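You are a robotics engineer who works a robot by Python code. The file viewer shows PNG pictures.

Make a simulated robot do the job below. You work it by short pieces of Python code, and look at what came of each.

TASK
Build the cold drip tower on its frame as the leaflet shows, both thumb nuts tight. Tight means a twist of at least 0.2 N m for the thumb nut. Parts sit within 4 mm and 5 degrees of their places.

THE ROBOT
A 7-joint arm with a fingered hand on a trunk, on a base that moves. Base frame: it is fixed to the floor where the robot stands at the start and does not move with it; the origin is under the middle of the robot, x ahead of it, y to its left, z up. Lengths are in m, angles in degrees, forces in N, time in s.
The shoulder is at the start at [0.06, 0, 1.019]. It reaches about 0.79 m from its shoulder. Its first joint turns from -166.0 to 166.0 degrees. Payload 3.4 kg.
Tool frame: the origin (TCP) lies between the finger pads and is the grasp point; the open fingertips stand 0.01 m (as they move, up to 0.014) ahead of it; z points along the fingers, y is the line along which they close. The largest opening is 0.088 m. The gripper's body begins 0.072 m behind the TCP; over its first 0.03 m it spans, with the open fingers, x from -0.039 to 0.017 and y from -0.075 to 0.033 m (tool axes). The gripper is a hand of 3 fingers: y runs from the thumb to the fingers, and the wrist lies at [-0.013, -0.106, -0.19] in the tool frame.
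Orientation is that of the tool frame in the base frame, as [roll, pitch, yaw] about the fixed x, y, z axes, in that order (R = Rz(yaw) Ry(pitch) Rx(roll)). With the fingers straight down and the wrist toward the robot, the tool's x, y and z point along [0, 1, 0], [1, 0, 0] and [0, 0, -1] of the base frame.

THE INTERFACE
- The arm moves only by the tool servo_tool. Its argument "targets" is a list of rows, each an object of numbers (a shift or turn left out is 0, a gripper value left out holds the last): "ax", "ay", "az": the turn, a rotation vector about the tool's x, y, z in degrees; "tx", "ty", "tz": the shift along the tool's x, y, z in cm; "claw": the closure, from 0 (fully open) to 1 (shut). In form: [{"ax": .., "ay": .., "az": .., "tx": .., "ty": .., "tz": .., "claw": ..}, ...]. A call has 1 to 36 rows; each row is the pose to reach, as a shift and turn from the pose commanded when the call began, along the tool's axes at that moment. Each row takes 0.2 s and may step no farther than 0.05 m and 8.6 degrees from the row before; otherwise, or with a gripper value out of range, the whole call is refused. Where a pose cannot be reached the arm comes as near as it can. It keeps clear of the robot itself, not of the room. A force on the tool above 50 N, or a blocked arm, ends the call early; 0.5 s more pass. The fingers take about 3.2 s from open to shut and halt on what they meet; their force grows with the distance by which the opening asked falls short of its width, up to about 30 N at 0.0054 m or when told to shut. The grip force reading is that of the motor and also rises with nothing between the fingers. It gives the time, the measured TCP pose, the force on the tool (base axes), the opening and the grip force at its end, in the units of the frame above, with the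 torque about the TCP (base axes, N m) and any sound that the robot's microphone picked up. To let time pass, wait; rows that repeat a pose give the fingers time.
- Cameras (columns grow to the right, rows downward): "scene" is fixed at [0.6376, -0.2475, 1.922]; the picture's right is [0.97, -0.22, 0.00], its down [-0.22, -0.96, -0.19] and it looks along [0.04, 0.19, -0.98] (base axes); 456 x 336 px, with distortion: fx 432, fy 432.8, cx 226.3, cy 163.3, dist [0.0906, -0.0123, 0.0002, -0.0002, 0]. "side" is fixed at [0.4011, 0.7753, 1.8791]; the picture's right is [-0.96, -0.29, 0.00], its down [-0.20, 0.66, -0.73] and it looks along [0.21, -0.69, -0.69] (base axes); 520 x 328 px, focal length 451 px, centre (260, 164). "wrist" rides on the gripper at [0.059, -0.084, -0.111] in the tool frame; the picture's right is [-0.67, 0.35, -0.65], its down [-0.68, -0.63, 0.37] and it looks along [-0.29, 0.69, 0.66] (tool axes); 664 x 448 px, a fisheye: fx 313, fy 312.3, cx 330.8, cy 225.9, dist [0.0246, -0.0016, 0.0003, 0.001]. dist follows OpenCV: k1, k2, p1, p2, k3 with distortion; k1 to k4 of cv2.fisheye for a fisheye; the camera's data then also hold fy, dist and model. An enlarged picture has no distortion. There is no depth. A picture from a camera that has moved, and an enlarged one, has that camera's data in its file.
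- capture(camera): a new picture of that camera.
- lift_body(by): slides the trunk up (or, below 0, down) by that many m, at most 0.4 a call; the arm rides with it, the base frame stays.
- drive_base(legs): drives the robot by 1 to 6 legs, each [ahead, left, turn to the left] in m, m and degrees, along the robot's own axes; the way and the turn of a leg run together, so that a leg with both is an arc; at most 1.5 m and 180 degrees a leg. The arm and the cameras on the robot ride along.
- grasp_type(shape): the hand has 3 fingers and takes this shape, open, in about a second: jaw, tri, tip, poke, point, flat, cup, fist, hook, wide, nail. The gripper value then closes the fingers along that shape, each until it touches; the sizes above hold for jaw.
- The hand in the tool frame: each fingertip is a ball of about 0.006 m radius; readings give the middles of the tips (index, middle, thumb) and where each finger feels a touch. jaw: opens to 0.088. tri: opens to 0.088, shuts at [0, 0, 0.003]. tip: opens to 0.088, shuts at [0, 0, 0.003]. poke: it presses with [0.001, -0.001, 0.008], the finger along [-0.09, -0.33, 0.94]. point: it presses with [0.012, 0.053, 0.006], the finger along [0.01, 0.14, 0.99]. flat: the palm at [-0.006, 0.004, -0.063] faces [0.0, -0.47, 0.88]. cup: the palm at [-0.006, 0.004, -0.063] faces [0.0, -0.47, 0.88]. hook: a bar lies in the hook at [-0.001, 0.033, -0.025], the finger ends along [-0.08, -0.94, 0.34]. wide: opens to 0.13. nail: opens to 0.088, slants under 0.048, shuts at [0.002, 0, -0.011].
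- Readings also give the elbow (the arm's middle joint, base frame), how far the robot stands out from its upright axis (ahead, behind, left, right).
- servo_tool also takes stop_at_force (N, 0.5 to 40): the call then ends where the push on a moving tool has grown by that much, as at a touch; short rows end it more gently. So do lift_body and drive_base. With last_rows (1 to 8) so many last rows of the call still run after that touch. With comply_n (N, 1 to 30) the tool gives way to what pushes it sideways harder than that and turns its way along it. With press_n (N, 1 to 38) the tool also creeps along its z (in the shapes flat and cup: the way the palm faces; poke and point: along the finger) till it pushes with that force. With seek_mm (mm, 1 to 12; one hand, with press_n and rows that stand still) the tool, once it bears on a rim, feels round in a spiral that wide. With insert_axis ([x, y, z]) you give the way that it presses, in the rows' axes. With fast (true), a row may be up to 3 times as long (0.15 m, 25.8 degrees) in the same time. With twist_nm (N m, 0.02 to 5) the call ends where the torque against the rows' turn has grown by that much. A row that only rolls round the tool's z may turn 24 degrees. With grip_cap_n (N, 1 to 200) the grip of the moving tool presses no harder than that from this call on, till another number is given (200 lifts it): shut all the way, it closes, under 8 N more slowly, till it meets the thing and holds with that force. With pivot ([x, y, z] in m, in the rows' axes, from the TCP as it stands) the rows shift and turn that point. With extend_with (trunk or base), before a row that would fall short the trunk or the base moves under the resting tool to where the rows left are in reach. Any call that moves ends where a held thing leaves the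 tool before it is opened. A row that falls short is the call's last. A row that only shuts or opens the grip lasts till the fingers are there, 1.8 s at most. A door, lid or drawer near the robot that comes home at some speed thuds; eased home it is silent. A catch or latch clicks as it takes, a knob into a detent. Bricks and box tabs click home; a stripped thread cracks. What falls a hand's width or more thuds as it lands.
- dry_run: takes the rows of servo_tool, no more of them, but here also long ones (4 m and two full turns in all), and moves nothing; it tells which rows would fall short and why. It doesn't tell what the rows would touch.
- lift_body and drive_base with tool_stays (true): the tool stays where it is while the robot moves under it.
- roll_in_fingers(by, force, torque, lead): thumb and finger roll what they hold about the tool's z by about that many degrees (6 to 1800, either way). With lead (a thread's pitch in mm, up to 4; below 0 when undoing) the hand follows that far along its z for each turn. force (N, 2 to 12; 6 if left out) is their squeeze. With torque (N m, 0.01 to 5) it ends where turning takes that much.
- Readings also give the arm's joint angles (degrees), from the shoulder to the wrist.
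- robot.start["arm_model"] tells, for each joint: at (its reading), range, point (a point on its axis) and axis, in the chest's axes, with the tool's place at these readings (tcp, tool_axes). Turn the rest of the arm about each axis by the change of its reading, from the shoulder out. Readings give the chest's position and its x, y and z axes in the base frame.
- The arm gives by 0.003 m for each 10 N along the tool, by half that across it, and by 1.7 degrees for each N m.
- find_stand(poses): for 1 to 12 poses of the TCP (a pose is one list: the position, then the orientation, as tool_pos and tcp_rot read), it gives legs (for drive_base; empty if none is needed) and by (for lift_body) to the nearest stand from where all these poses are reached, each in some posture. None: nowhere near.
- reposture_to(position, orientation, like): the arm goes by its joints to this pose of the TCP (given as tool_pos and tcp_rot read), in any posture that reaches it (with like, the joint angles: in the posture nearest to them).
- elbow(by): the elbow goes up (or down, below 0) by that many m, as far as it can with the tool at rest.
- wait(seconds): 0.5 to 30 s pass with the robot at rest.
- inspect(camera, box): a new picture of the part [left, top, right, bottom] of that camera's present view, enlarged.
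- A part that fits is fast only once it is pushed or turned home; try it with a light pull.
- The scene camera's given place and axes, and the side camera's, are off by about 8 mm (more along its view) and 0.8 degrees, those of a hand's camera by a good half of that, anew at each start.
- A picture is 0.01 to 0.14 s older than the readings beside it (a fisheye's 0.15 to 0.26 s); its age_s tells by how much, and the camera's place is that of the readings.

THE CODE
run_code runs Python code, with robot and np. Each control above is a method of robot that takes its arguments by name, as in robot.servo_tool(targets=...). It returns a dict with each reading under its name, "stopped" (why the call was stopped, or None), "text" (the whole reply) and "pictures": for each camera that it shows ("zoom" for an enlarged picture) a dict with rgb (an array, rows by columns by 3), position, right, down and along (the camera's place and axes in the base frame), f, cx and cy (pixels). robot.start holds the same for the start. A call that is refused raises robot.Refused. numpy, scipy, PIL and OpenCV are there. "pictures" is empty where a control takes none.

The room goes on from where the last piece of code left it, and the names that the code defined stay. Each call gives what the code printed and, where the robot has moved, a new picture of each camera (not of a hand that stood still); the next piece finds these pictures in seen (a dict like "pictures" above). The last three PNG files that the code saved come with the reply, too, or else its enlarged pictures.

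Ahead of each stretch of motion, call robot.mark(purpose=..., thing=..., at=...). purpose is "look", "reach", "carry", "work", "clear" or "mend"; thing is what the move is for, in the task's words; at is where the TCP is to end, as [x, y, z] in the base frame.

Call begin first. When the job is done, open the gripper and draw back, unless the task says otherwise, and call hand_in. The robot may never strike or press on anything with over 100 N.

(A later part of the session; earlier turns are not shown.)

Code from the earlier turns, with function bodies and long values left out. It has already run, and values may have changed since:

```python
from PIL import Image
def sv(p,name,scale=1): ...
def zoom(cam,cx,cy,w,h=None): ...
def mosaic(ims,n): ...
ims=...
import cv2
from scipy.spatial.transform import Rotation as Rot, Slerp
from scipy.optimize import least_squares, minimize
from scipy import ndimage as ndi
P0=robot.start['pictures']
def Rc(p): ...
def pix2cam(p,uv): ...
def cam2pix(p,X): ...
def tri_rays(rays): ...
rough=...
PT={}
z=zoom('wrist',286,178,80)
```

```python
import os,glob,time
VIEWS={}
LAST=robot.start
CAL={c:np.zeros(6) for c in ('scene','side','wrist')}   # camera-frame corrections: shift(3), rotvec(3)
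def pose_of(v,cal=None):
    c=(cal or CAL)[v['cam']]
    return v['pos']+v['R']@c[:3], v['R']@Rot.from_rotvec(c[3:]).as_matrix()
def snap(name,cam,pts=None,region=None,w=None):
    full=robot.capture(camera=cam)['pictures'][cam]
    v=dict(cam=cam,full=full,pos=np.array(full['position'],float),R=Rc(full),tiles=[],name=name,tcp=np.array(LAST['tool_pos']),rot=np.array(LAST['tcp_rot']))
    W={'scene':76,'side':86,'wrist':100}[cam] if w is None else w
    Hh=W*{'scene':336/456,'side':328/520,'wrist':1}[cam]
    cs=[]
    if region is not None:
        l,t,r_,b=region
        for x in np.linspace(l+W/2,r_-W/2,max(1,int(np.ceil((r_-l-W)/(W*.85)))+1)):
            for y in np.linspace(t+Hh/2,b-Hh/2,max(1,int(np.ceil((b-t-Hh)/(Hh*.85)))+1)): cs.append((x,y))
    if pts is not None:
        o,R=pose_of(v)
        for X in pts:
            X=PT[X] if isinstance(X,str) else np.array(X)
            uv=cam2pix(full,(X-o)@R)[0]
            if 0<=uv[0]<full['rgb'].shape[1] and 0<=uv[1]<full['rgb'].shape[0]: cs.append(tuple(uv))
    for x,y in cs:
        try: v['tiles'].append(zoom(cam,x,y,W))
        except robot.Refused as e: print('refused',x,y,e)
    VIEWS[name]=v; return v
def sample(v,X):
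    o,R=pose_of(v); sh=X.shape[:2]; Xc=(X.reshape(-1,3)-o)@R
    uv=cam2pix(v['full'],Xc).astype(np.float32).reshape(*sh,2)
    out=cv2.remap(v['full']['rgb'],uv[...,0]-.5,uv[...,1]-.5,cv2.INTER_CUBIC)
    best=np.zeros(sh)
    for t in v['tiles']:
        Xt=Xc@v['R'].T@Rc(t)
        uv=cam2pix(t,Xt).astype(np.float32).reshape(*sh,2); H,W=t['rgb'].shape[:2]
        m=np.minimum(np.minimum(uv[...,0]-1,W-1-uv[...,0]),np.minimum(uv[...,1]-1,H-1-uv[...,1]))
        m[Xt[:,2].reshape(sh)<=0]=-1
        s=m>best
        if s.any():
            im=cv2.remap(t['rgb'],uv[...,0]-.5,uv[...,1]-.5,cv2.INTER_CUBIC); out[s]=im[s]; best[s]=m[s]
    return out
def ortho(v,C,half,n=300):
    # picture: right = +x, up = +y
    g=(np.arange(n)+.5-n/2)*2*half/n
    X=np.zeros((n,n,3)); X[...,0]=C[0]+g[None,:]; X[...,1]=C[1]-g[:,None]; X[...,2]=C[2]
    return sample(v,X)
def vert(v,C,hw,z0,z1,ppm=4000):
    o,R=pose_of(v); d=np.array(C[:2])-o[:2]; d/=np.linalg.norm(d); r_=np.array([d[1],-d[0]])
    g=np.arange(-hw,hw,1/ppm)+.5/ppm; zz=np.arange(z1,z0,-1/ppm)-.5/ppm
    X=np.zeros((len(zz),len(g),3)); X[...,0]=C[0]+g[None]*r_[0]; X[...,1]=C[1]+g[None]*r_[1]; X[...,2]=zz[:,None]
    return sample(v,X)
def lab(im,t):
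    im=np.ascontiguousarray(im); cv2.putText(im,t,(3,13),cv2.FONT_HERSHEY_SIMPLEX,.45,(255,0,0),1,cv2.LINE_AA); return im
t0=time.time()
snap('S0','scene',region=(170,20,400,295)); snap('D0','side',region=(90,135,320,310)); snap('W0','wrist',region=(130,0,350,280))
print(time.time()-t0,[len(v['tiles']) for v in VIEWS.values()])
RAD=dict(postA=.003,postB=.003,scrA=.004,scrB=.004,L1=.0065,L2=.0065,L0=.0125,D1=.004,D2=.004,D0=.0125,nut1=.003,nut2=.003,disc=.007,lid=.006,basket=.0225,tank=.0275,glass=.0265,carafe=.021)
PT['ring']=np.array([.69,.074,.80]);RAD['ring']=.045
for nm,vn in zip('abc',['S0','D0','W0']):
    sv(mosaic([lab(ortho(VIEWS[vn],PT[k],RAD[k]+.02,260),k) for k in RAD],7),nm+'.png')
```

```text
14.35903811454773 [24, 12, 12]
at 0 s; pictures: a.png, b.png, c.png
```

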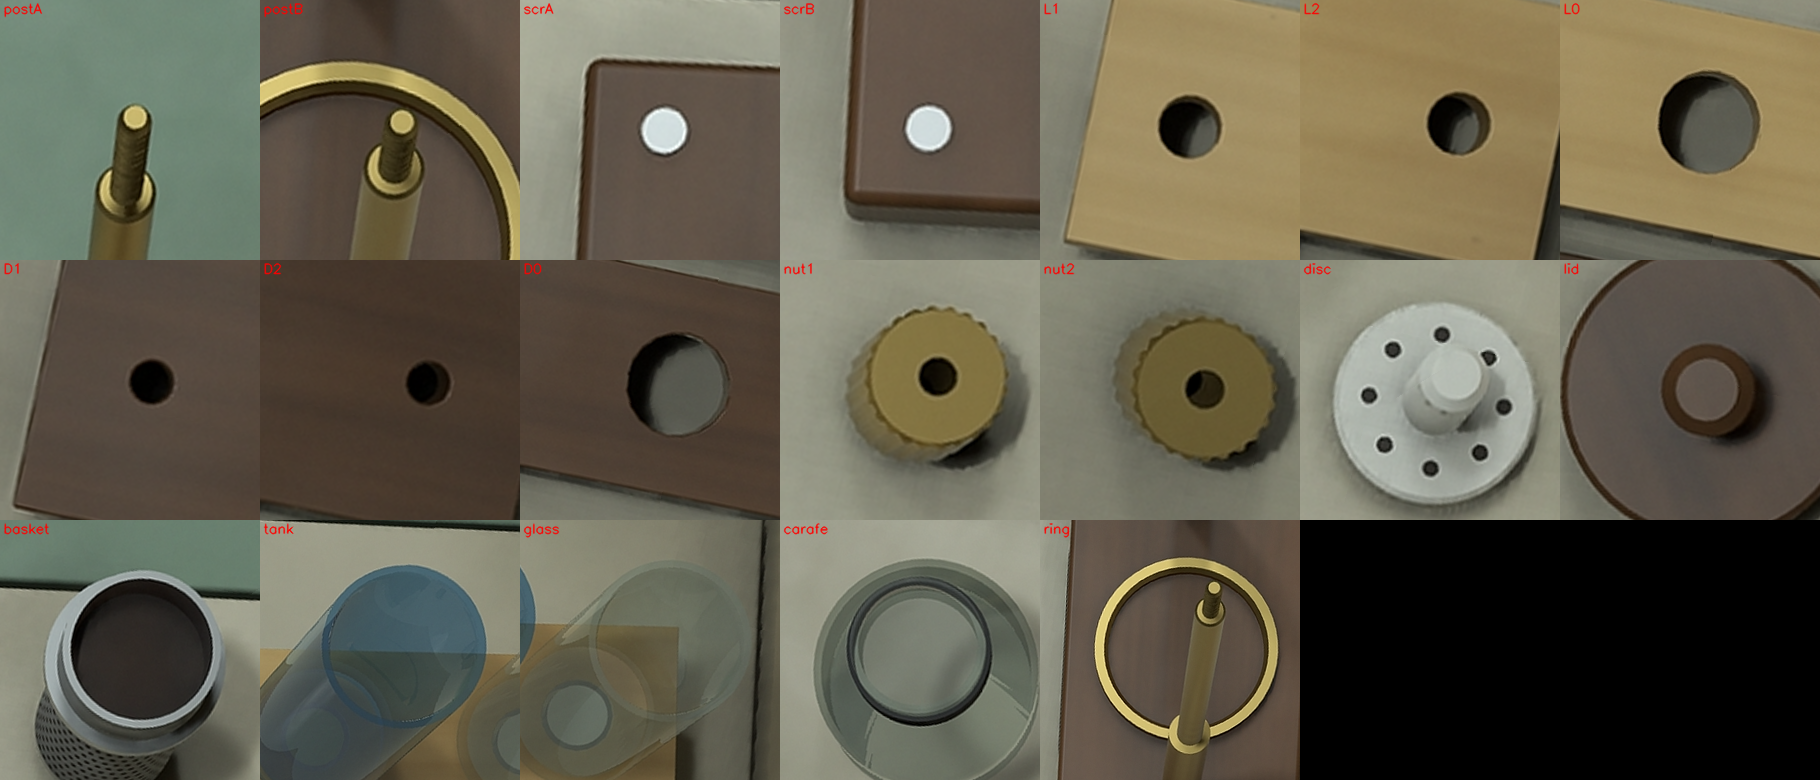

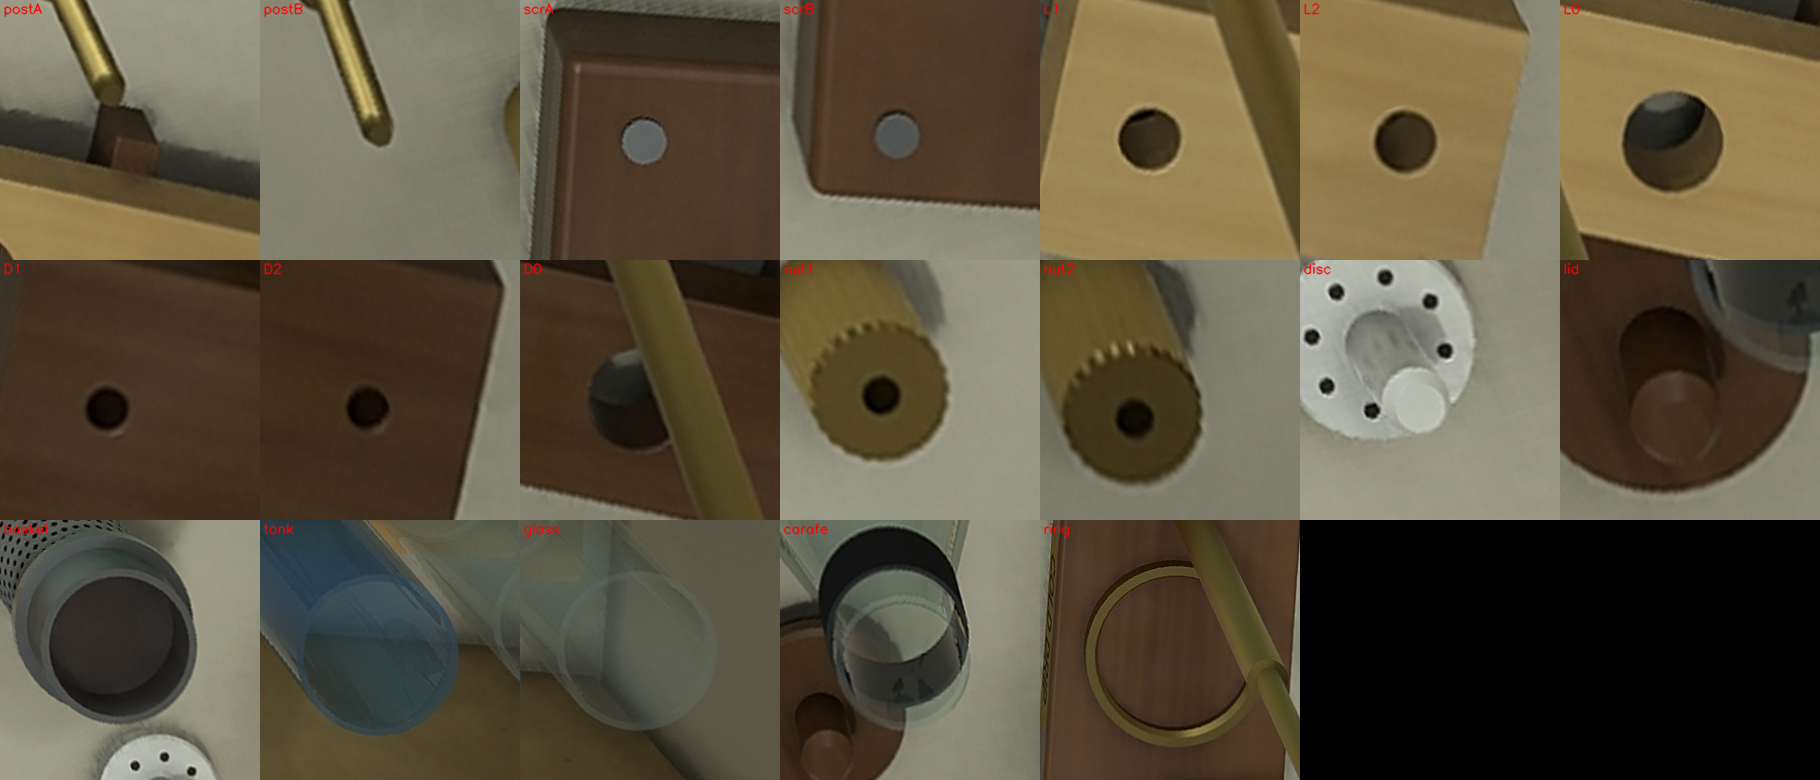

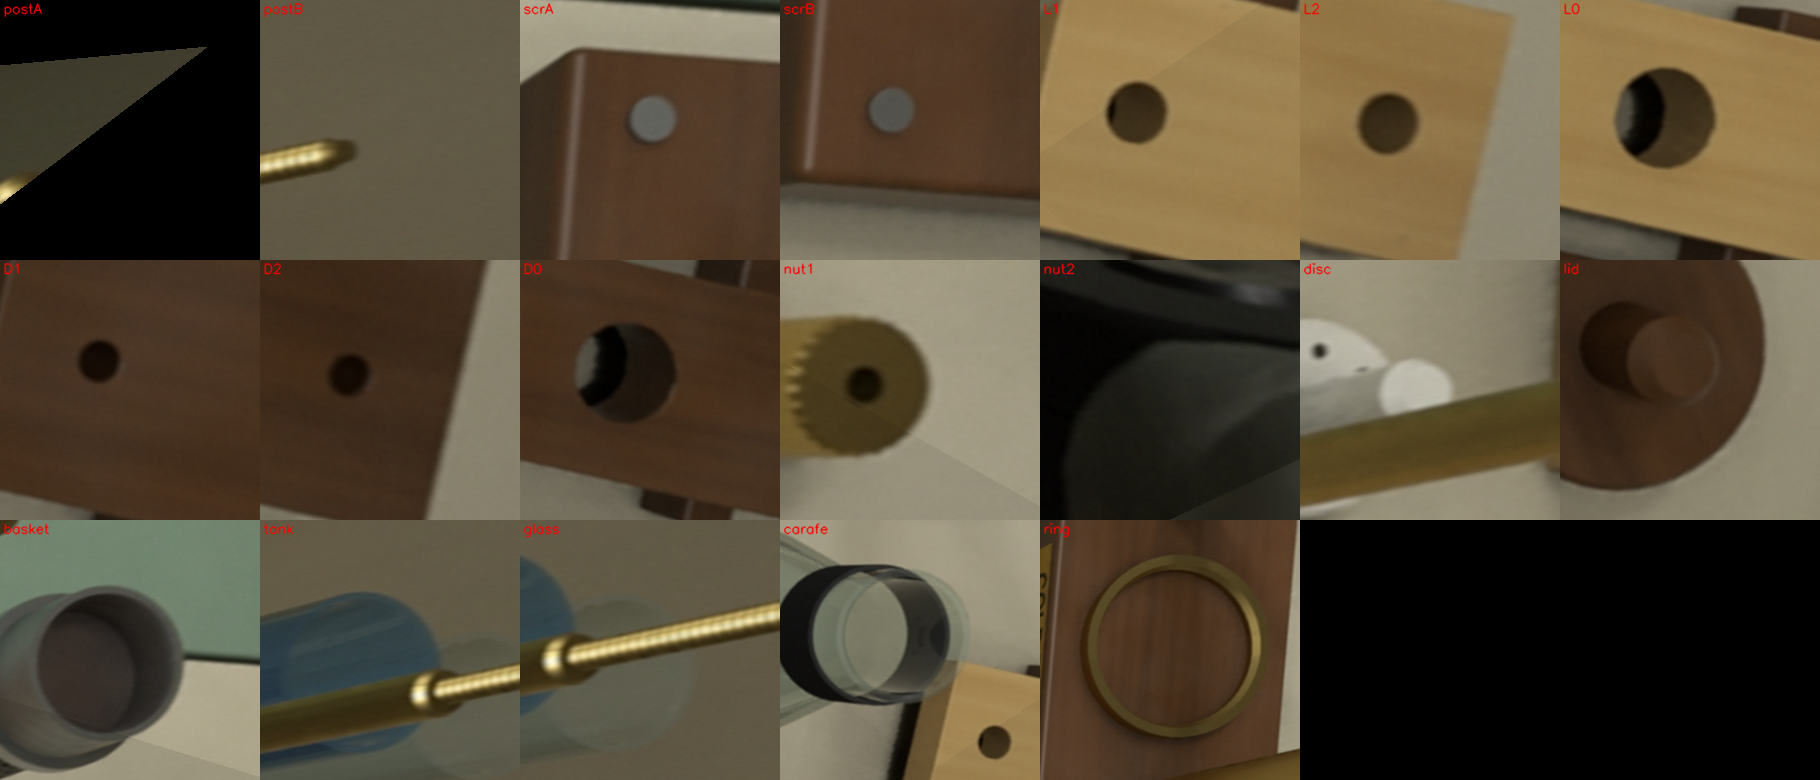

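```python
OBS={}
def addobs(vn,k,X,sig=1.0):
    v=VIEWS[vn]; o,R=pose_of(v); d=(np.array(X)-o)@R; OBS[(vn,k)]=(d/np.linalg.norm(d),sig)
def circ_refine(im,c,r,dc=4,dr=.12,sm=1.2):
    g=ndi.gaussian_filter(np.sqrt(im.astype(float)),(sm,sm,0)); gy,gx=np.gradient(g,axis=(0,1))
    a=np.linspace(0,2*np.pi,120,endpoint=False); ca,sa=np.cos(a),np.sin(a)
    def sc(p):
        x=p[0]+p[2]*ca-.5;y=p[1]+p[2]*sa-.5
        e=np.array([ndi.map_coordinates(gx[...,i],[y,x],order=1)*ca+ndi.map_coordinates(gy[...,i],[y,x],order=1)*sa for i in range(3)])
        return -np.mean(np.sqrt(np.linalg.norm(e,axis=0)))
    best=min(([c[0]+i,c[1]+j,rr] for i in np.linspace(-dc,dc,5) for j in np.linspace(-dc,dc,5) for rr in np.linspace(r*(1-dr),r*(1+dr),7)),key=sc)
    res=minimize(sc,best,method='Nelder-Mead',options=dict(xatol=.03,fatol=1e-5,initial_simplex=np.array(best)+np.r_[np.zeros((1,3)),np.eye(3)]))
    return res.x,-res.fun
man={'S0':dict(postA=(135,117),postB=(402,123),scrA=(664,130),scrB=(929,128),L1=(1190,127),L2=(1459,124),L0=(1709,122),D1=(152,382),D2=(429,383),D0=(679,385),nut1=(938,376),nut2=(1205,389),disc=(1456,375),lid=(1708,390),basket=(142,649),tank=(404,646),glass=(669,641),carafe=(919,649),ring=(1186,649)),
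'D0':dict(postA=(111,92),postB=(378,133),scrA=(645,142),scrB=(897,136),L1=(1150,140),L2=(1406,142),L0=(1673,141),D1=(107,409),D2=(368,409),D0=(639,400),nut1=(881,395),nut2=(1135,418),disc=(1419,403),lid=(1676,423),basket=(118,643),tank=(378,655),glass=(638,651),carafe=(905,662),ring=(1179,657)),
'W0':dict(postB=(345,150),scrA=(654,119),scrB=(892,110),L1=(1137,113),L2=(1388,124),L0=(1665,118),D1=(99,361),D2=(349,375),D0=(626,373),nut1=(864,385),disc=(1423,393),lid=(1682,359),basket=(107,663),tank=(362,671),carafe=(905,634),ring=(1178,645))}
RAD0=dict(RAD)
AUTO=dict(scrA=.0042,scrB=.0042,L1=.0063,L2=.0063,L0=.0125,D1=.004,D2=.004,D0=.0125,nut1=.0033,nut2=.0033,basket=.0255,tank=.0293,ring=.0455)
for vn,m in man.items():
    for k,(x,y) in m.items():
        half=RAD0[k]+.02; s=2*half/260; c=np.array([x%260,y%260.]); sig=3
        if k in AUTO:
            p,q=circ_refine(ortho(VIEWS[vn],PT[k],half,260),c,AUTO[k]/s,dc=2,dr=.03)
            print(vn,k,np.round(p[:2]-c,1),round(p[2]*s*1000,2),round(q,2))
            if np.linalg.norm(p[:2]-c)<2.5: c=p[:2]; sig=1 if AUTO[k]<.02 else 2
        addobs(vn,k,PT[k]+[(c[0]-130)*s,-(c[1]-130)*s,0],sig)
EXTRA=[]  # functions of (P) -> residual list
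VERR={}
def bundle(verbose=True):
    ks=sorted({k for _,k in OBS if sum(1 for a in OBS if a[1]==k)>1}); cams=['scene','side','wrist']
    wv=sorted({vn for vn,_ in OBS if VIEWS[vn]['cam']=='wrist'})
    for vn in wv:
        VIEWS[vn].setdefault('pos0',VIEWS[vn]['pos'].copy()); VIEWS[vn].setdefault('R0',VIEWS[vn]['R'].copy())
    x0=np.r_[np.concatenate([CAL[c] for c in cams]),np.zeros(6*len(wv)),np.concatenate([PT[k] for k in ks])]
    n0=18+6*len(wv)
    items=[(a,b) for a,b in OBS.items() if a[1] in ks]
    def unpack(x):
        cal={c:x[6*i:6*i+6] for i,c in enumerate(cams)}; P={k:x[n0+3*i:n0+3+3*i] for i,k in enumerate(ks)}
        for i,vn in enumerate(wv):
            e=x[18+6*i:24+6*i]; v=VIEWS[vn]; v['pos']=v['pos0']+e[:3]; v['R']=Rot.from_rotvec(e[3:]).as_matrix()@v['R0']
        return cal,P
    def f(x):
        cal,P=unpack(x); r=[]
        ps={vn:pose_of(VIEWS[vn],cal) for vn in {a[0] for a,_ in items}}
        for (vn,k),(d,sig) in items:
            o,R=ps[vn]; e=(P[k]-o)@R; L=np.linalg.norm(e); r+=list((e/L-d)/(sig*np.hypot(.00012,.00008/L)))
        for c in cams: r+=list(cal[c]/(np.array([.006,.006,.01,.01,.01,.01]) if c!='wrist' else np.array([.003,.003,.005,.006,.006,.006])))
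        r+=list(x[18:n0]/np.tile([.0003]*3+[.001]*3,len(wv)))
        for grp in (['L0','L1','L2','D0','D1','D2'],['scrA','scrB'],['postA','postB'],['nut1','nut2']):
            z=np.array([P[k][2] for k in grp]); r+=list((z-z.mean())/.0001)
        r+=list(((P['postA']+P['postB'])/2-P['ring'])[:2]/.0001)
        dd=[np.linalg.norm(P[a]-P[b]) for a,b in (('postA','postB'),('L1','L2'),('D1','D2'))]
        r+=[(dd[0]-dd[1])/.0001,(dd[1]-dd[2])/.0001]
        for g in EXTRA: r+=list(g(P,cal))
        return np.array(r)
    res=least_squares(f,x0,x_scale=.001,loss='soft_l1',f_scale=2.)
    cal,P=unpack(res.x); CAL.update({c:cal[c].copy() for c in cal}); PT.update({k:P[k].copy() for k in P})
    sd=np.sqrt(np.diag(np.linalg.inv(res.jac.T@res.jac)))
    if verbose:
        for c in cams: print(c,CAL[c][:3]*1000,np.degrees(CAL[c][3:]))
        for i,vn in enumerate(wv): e=res.x[18+6*i:24+6*i]; print(vn,np.round(e[:3]*1000,2),np.round(np.degrees(e[3:]),3))
        for i,k in enumerate(ks): print(k,PT[k],np.round(sd[n0+3*i:n0+3+3*i]*1000,1),[(a[0],round(float(np.linalg.norm(res.fun[3*j:3*j+3])),1)) for j,(a,_) in enumerate(items) if a[1]==k])
        print('span',np.linalg.norm(PT['postA']-PT['postB']),'cost',res.cost)
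bundle()
```

```text
S0 scrA [0.4 0.7] 4.18 1.75
S0 scrB [-0.4  0.4] 4.16 1.67
S0 L1 [0.5 0.1] 6.33 1.66
S0 L2 [ 0.4 -0. ] 6.32 1.71
S0 L0 [0.4 0.6] 12.74 1.52
S0 D1 [0.2 0.1] 3.94 1.58
S0 D2 [-0.2  0.4] 3.91 1.43
S0 D0 [-1.8  0.1] 12.48 1.15
S0 nut1 [0.2 0.7] 3.26 1.87
S0 nut2 [0.2 0.6] 3.35 1.58
S0 basket [-0.4  0.2] 25.85 1.13
S0 tank [0.2 0.8] 29.99 0.92
S0 ring [ 0.3 -0.2] 45.72 1.63
D0 scrA [-0.6  0.1] 4.08 1.22
D0 scrB [0.4 0.4] 4.08 0.98
D0 L1 [ 0.  -0.3] 6.17 1.55
D0 L2 [-0.2 -0.2] 6.13 1.38
D0 L0 [-0.2  0.8] 12.49 1.31
D0 D1 [ 0.4 -0. ] 3.62 1.29
D0 D2 [-0.4 -1.2] 3.63 1.18
D0 D0 [-1.5 -0.3] 12.38 0.59
D0 nut1 [0.6 0.6] 3.09 1.34
D0 nut2 [-0.  1.] 3.13 1.17
D0 basket [1.  3.4] 25.49 0.87
D0 tank [-0.5  0.3] 29.54 0.64
D0 ring [-2.7 -0.4] 45.17 0.83
W0 scrA [-0.9 -0.2] 4.18 0.87
W0 scrB [0.2 0.3] 4.1 0.77
W0 L1 [0.1 0.2] 6.06 1.19
W0 L2 [ 0.2 -0. ] 6.01 1.02
W0 L0 [0.  0.2] 12.39 1.11
W0 D1 [0.2 0.5] 3.58 1.05
W0 D2 [-0.2  0.2] 3.46 0.88
W0 D0 [-0.6 -0.4] 12.39 0.81
W0 nut1 [0.8 0.2] 2.89 0.94
W0 basket [-0.8  0.1] 25.28 0.68
W0 tank [-2.7  1.2] 29.35 0.51
W0 ring [0.6 1.1] 45.53 0.76
scene [ 0.3147  4.3076 13.1432] [ 0.2187 -0.5739  0.9647]
side [-1.1848  2.569  -3.4097] [-0.0126  0.1687 -0.0117]
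wrist [ 0.8781 -0.592  -2.7356] [ 0.0602  0.0655 -0.6838]
W0 [0.   0.   0.01] [-0.01   0.002  0.009]
D0 [ 0.7662 -0.262   0.8005] [4.7 3.7 5.6] [('S0', 0.7), ('D0', 0.4), ('W0', 1.0)]
D1 [ 0.6928 -0.246   0.8005] [4.3 3.5 5.6] [('S0', 0.3), ('D0', 0.1), ('W0', 0.2)]
D2 [ 0.8401 -0.2782  0.8005] [5.1 4.  5.6] [('S0', 0.3), ('D0', 0.4), ('W0', 0.4)]
L0 [ 0.7857 -0.1738  0.8005] [4.7 3.6 5.6] [('S0', 0.6), ('D0', 0.4), ('W0', 0.4)]
L1 [ 0.712  -0.1577  0.8005] [4.3 3.4 5.6] [('S0', 1.0), ('D0', 0.4), ('W0', 0.5)]
L2 [ 0.8594 -0.1898  0.8005] [5.1 3.8 5.6] [('S0', 0.2), ('D0', 0.5), ('W0', 0.4)]
basket [0.8287 0.148  0.8518] [4.7 3.9 5.3] [('S0', 0.2), ('D0', 1.1), ('W0', 0.6)]
carafe [ 0.598  -0.1157  0.8921] [3.7 3.1 5. ] [('S0', 2.2), ('D0', 0.3), ('W0', 1.3)]
disc [0.872  0.0522 0.802 ] [5.  3.8 5.6] [('S0', 0.7), ('D0', 0.6), ('W0', 0.9)]
glass [1.0528 0.0722 0.9229] [6.1 4.4 5. ] [('S0', 0.5), ('D0', 0.5)]
lid [ 0.5894 -0.2274  0.8059] [3.8 3.3 5.6] [('S0', 1.5), ('D0', 0.8), ('W0', 1.2)]
nut1 [ 0.8762 -0.0792  0.797 ] [5.1 3.7 5.6] [('S0', 0.6), ('D0', 0.1), ('W0', 0.6)]
nut2 [ 0.8608 -0.3623  0.7969] [5.4 4.3 5.6] [('S0', 0.2), ('D0', 0.3)]
postA [0.694  0.1505 1.1296] [4.  3.6 3.9] [('S0', 0.7), ('D0', 0.3)]
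postB [0.6837 0.0001 1.1296] [4.  3.2 3.9] [('S0', 0.1), ('D0', 0.6), ('W0', 0.3)]
ring [0.6889 0.0753 0.802 ] [4.  3.4 5.6] [('S0', 0.1), ('D0', 2.4), ('W0', 0.4)]
scrA [0.6503 0.1746 0.7981] [3.8 3.6 5.6] [('S0', 0.3), ('D0', 0.3), ('W0', 0.3)]
scrB [ 0.6372 -0.0179  0.7981] [3.8 3.1 5.6] [('S0', 0.5), ('D0', 0.1), ('W0', 0.4)]
tank [0.9686 0.0757 0.943 ] [5.5 4.1 4.8] [('S0', 0.4), ('D0', 0.1), ('W0', 0.5)]
span 0.15078871047245657 cost 17.981024354718258
at 0 s; pictures: none, as the robot has not moved
```

```python
def prof(vn,C,hw,z0,z1,ppm=3000,t=''):
    im=np.ascontiguousarray(vert(VIEWS[vn],C,hw,z0,z1,ppm))
    im=np.clip(255*(im/255.)**.7,0,255).astype(np.uint8)
    for z in np.arange(np.ceil(z0*100),z1*100)/100:
        y=int((z1-z)*ppm); cx=im.shape[1]//2
        cv2.line(im,(cx-3,y),(cx+3,y),(255,0,0),1); cv2.line(im,(0,y),(6,y),(255,0,0),1); cv2.putText(im,'%.2f'%z,(7,y+4),cv2.FONT_HERSHEY_SIMPLEX,.33,(255,0,0),1,cv2.LINE_AA)
    return lab(im,'      '+t+vn)
def hcat(ims):
    h=max(i.shape[0] for i in ims); return np.concatenate([np.pad(i,((0,h-i.shape[0]),(0,0),(0,0))) for i in ims],1)
sv(hcat([prof(vn,PT[k],.03,.77,1.15,2600,k) for k in ('postA','postB') for vn in ('D0','W0','S0')]),'a.png')
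sv(hcat([prof(vn,PT[k],.055,.73,.98,3000,k) for k in ('carafe','basket','tank') for vn in ('D0','W0')]),'b.png')
sv(hcat([prof(vn,PT[k],.035,.74,.83,4000,k) for k in ('lid','disc','nut1') for vn in ('D0','W0')]+[prof('D0',PT['glass'],.04,.76,.96,3000,'glass')]),'c.png')
```

```text
at 0 s; pictures: a.png, b.png, c.png
```

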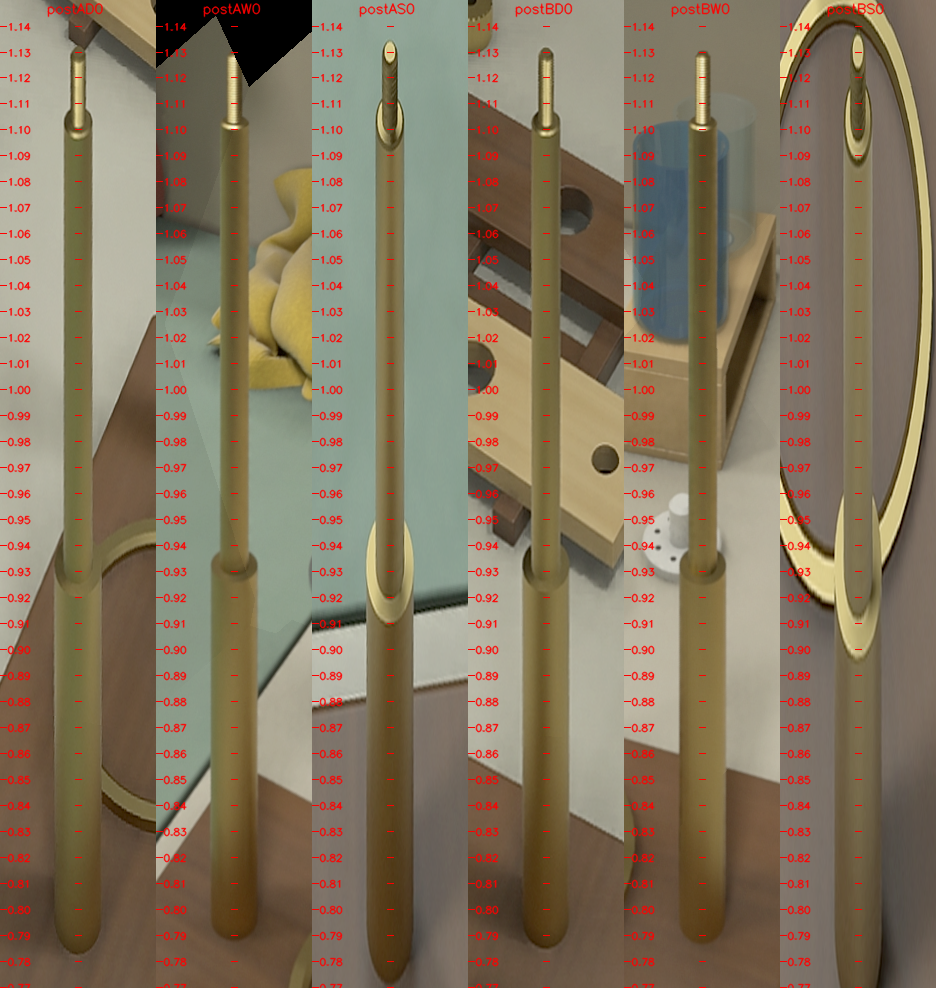

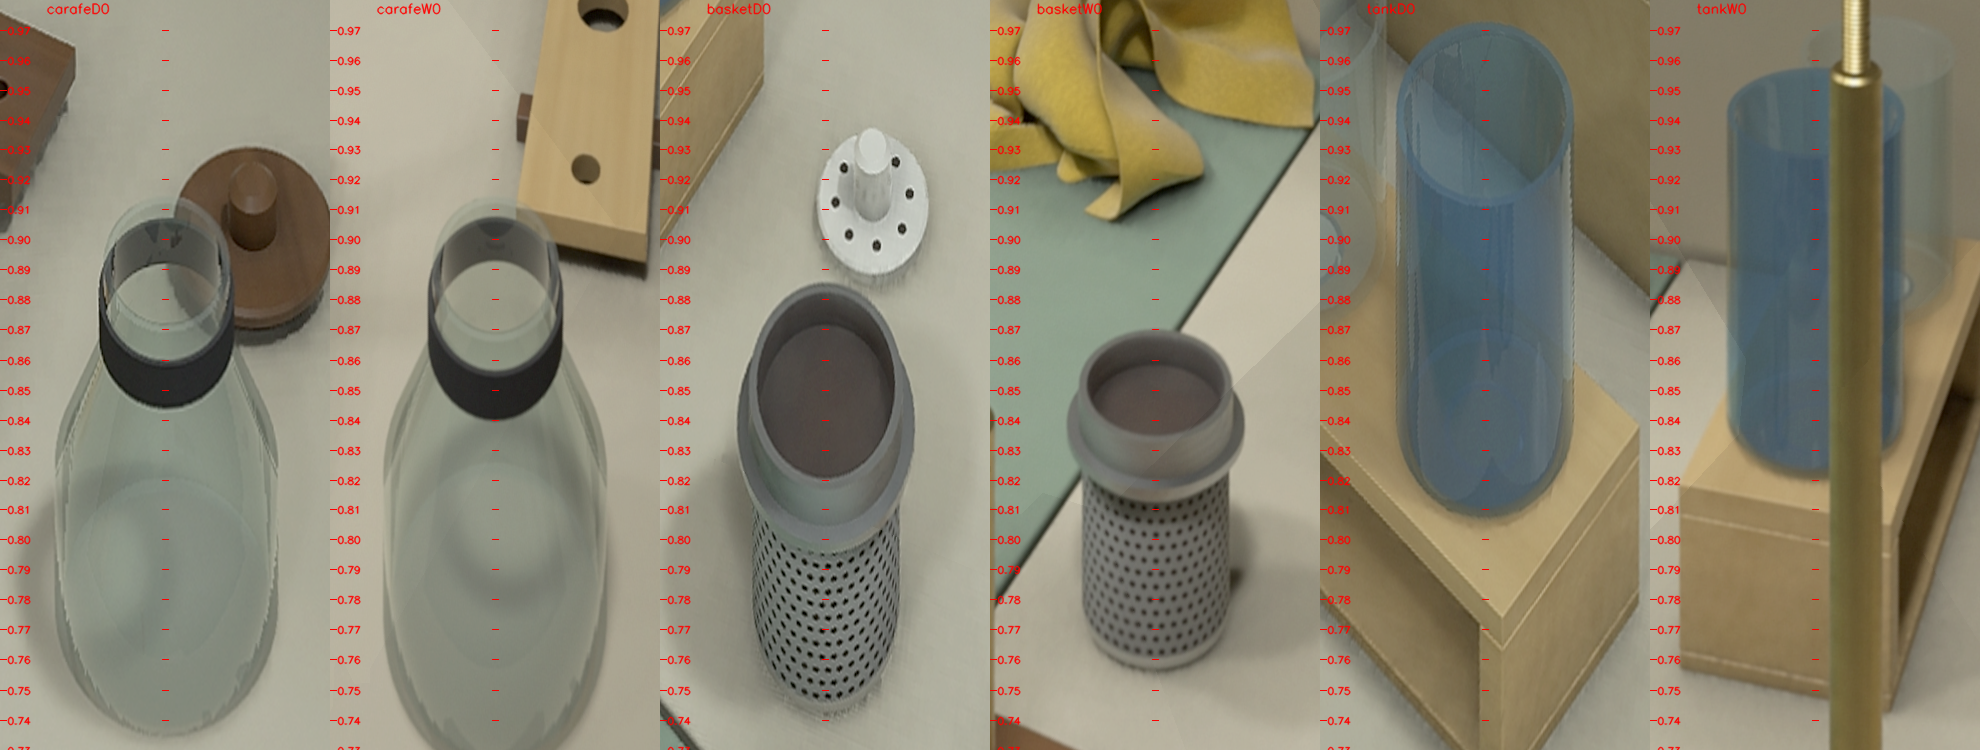

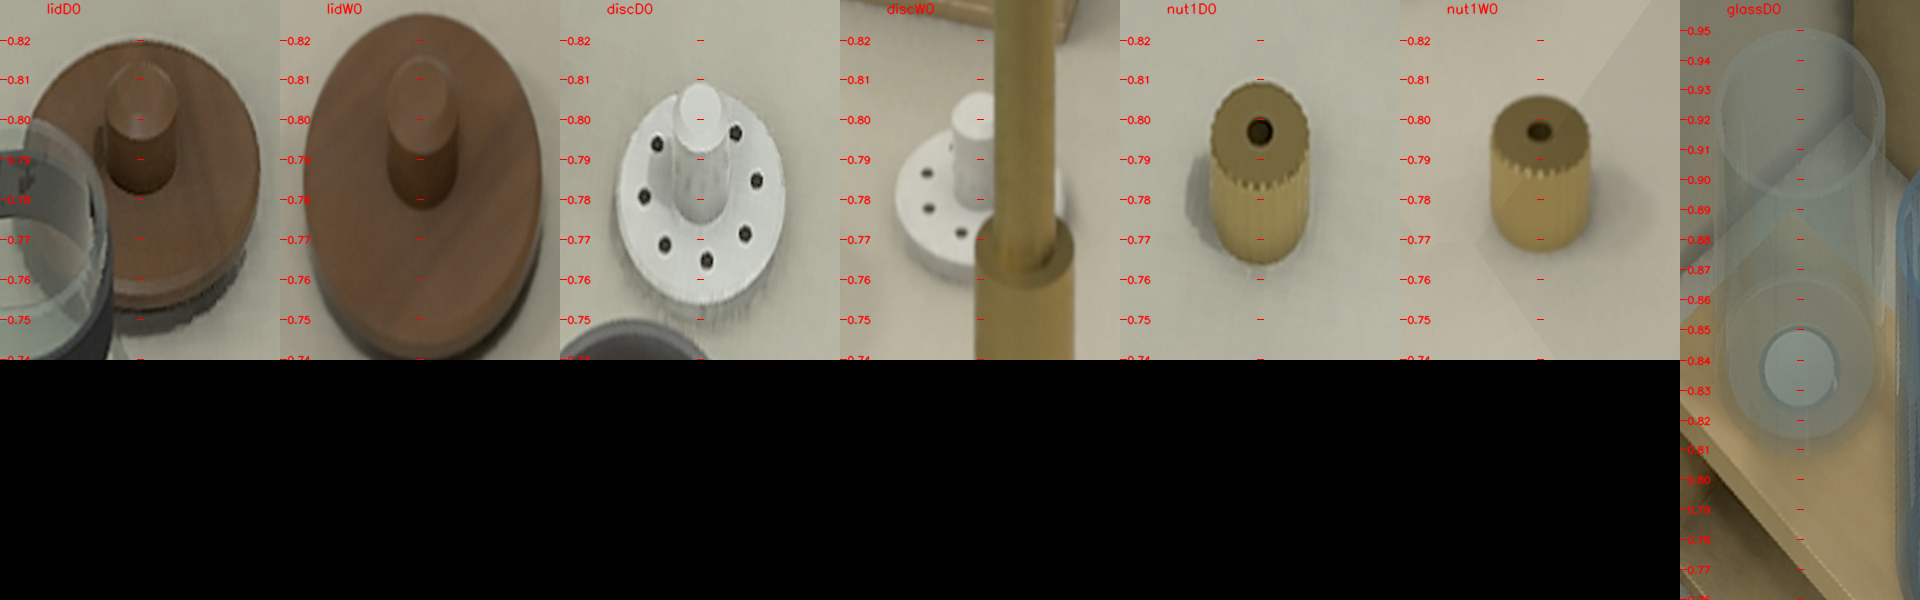

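```python
sv(hcat([zoom('scene',110,230,230)['rgb'],zoom('side',410,250,230)['rgb']]),'a.png',1.8)
sv(hcat([zoom('wrist',150,270,260)['rgb'],np.array(Image.fromarray(zoom('side',450,70,140)['rgb']).resize((1040,656)))]),'b.png',1.1)
def hit(vn,uv,z):
    v=VIEWS[vn];o,R=pose_of(v);d=R@pix2cam(v['full'],uv)[0];return o+d*(z-o[2])/d[2]
print('edge',hit('S0',(142,92),.777),hit('S0',(174,333),.777),hit('S0',(376,53),.777),hit('D0',(346,157),.777))
for z in (.1,.2,.3,.4): print(z,hit('S0',(118,175),z),hit('S0',(132,258),z),hit('D0',(428,246),z))
for p in ([[1.053,.072,.91,180,0,90]],[[.598,-.116,.877,180,0,90],[.689,.075,.9,180,0,86]],[[.786,-.174,.795,180,0,168],[.689,.075,1.15,180,0,86]],[[1.053,.072,.91,180,0,140]],[[.86,-.362,.79,180,0,90]]):
    r=robot.find_stand(poses=p); print(p,r['text'] if isinstance(r,dict) else r)
im=ortho(VIEWS['S0'],[.8,-.05,.777],.45,900); sv(im,'c.png')
```

```text
edge [0.4992 0.2218 0.777 ] [ 0.4517 -0.4075  0.777 ] [1.1504 0.1729 0.777 ] [ 0.4534 -0.4637  0.777 ]
0.1 [0.2429 0.1661 0.1   ] [ 0.2343 -0.1837  0.1   ] [ 0.0054 -0.7101  0.1   ]
0.2 [0.2647 0.1431 0.2   ] [ 0.2566 -0.1874  0.2   ] [ 0.0276 -0.6264  0.2   ]
0.3 [0.2866 0.1201 0.3   ] [ 0.2789 -0.191   0.3   ] [ 0.0498 -0.5427  0.3   ]
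0.4 [0.3084 0.0972 0.4   ] [ 0.3012 -0.1946  0.4   ] [ 0.072 -0.459  0.4  ]
[[1.053, 0.072, 0.91, 180, 0, 90]] legs: None
by: None
[[0.598, -0.116, 0.877, 180, 0, 90], [0.689, 0.075, 0.9, 180, 0, 86]] legs: [[0.075, 0.0, 0.0]]
by: 0.0
[[0.786, -0.174, 0.795, 180, 0, 168], [0.689, 0.075, 1.15, 180, 0, 86]] legs: [[0.225, -0.075, 0.0]]
by: 0.0
[[1.053, 0.072, 0.91, 180, 0, 140]] legs: None
by: None
[[0.86, -0.362, 0.79, 180, 0, 90]] legs: [[0.6, -0.75, 0.0]]
by: 0.0
at 0 s; pictures: scene, wrist, side, a.png, b.png, c.png
```

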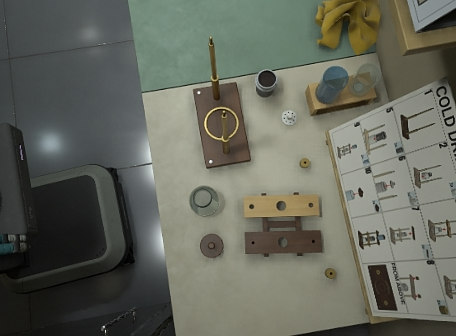

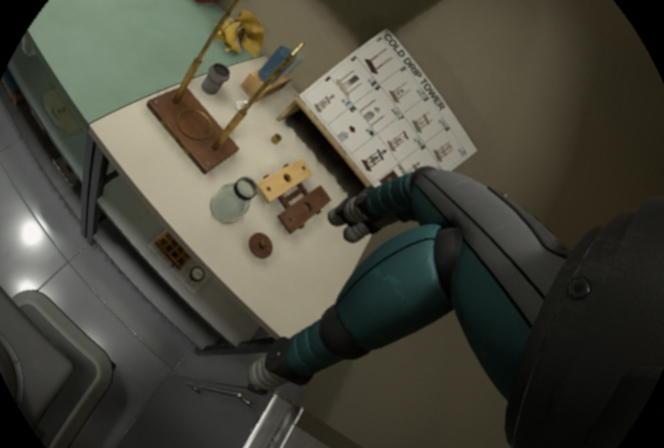

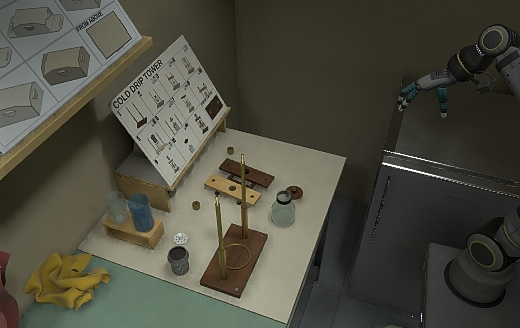

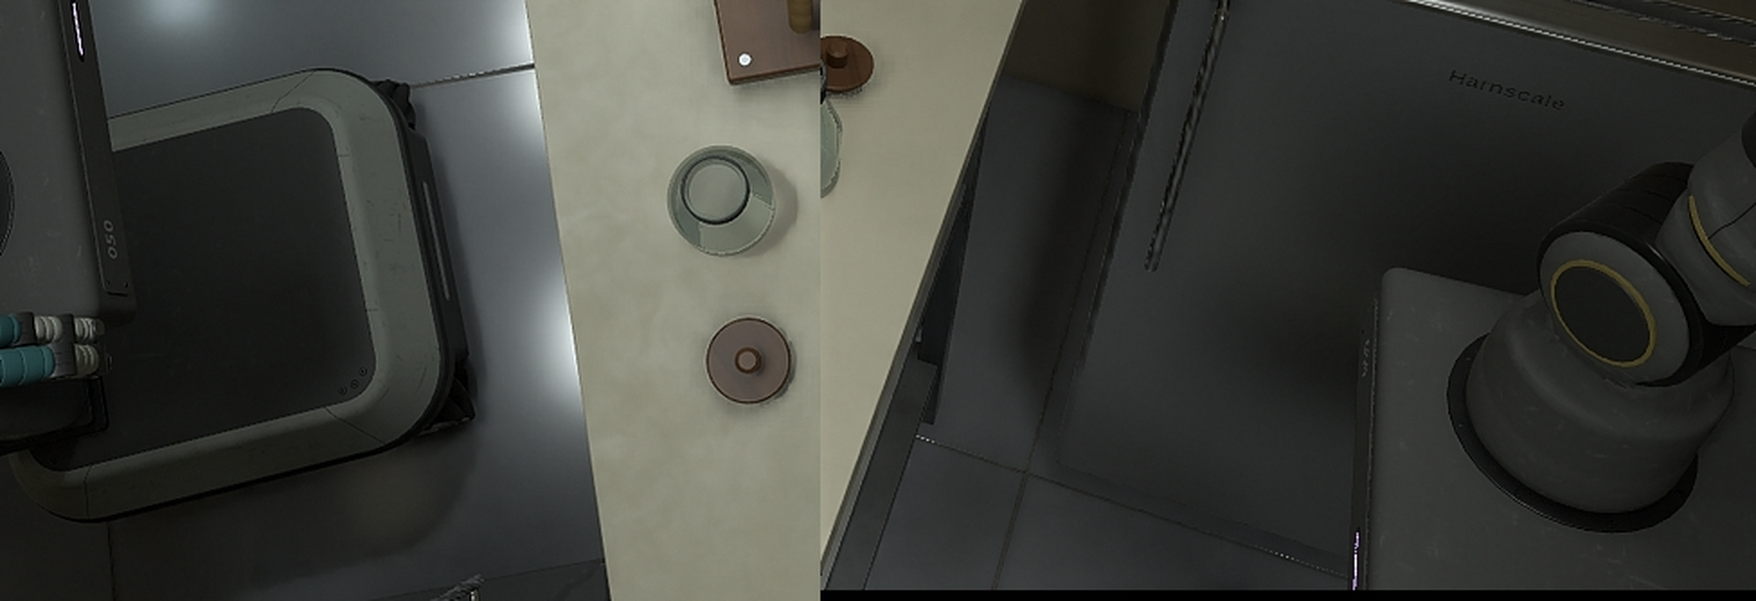

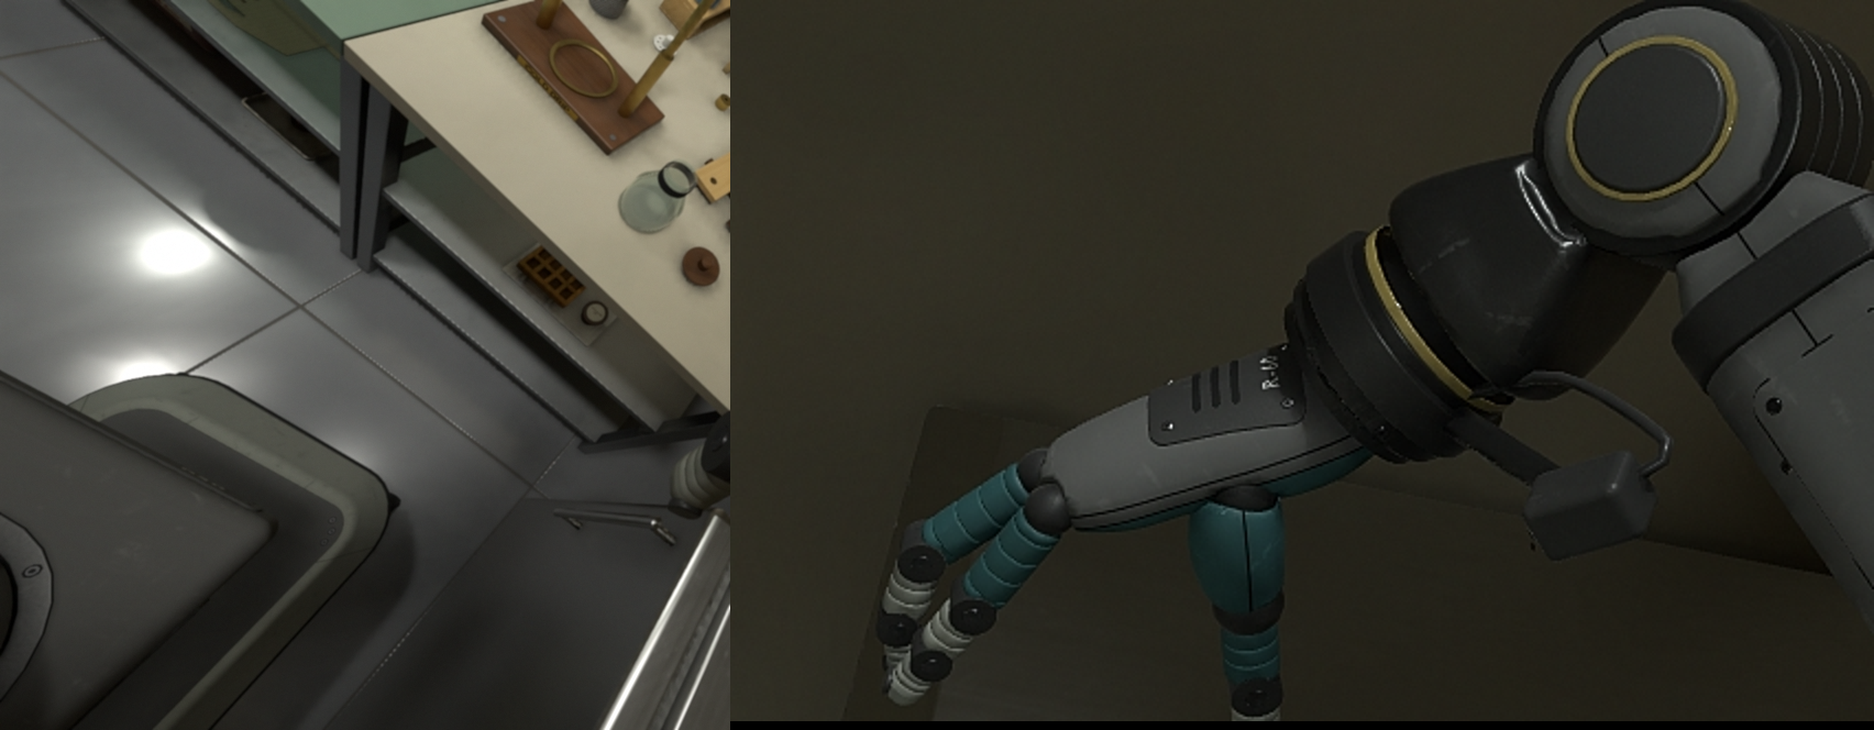

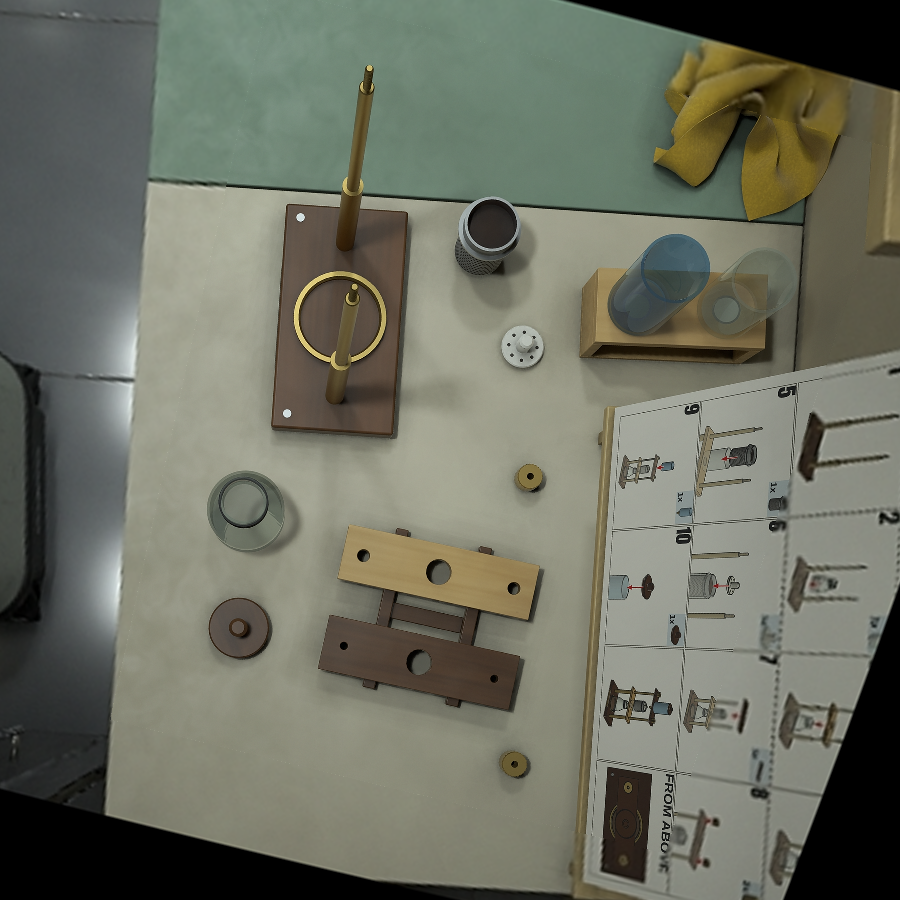

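```python
snap('W0b','wrist',region=(0,100,330,448),w=150); snap('S0b','scene',region=(0,100,180,336),w=110); snap('D0b','side',region=(280,0,520,328),w=120)
def grid_ortho(vn,C,half,n=900,step=.05,gam=.6):
    im=ortho(VIEWS[vn],C,half,n); im=np.ascontiguousarray(np.clip(255*(im/255.)**gam,0,255).astype(np.uint8)); s=n/2/half
    for x in np.arange(np.ceil((C[0]-half)/step),(C[0]+half)/step)*step:
        for y in np.arange(np.ceil((C[1]-half)/step),(C[1]+half)/step)*step:
            cv2.circle(im,(int(n/2+(x-C[0])*s),int(n/2-(y-C[1])*s)),1,(255,0,0),-1)
        cv2.putText(im,'%.2f'%x,(int(n/2+(x-C[0])*s)-12,n-4),0,.33,(255,0,0),1,cv2.LINE_AA)
    for y in np.arange(np.ceil((C[1]-half)/step),(C[1]+half)/step)*step: cv2.putText(im,'%.2f'%y,(2,int(n/2-(y-C[1])*s)+4),0,.33,(255,0,0),1,cv2.LINE_AA)
    return im
sv(hcat([grid_ortho(vn,[.35,-.1,0],.5,650) for vn in ('W0b','S0b','D0b')]),'a.png')
sv(hcat([grid_ortho(vn,[.2,0,.2],.3,650) for vn in ('W0b','S0b')]),'b.png')
sv(hcat([grid_ortho(vn,[.2,-.2,.86],.4,650) for vn in ('W0b','S0b','D0b')]),'c.png')
```

```text
at 0 s; pictures: a.png, b.png, c.png
```

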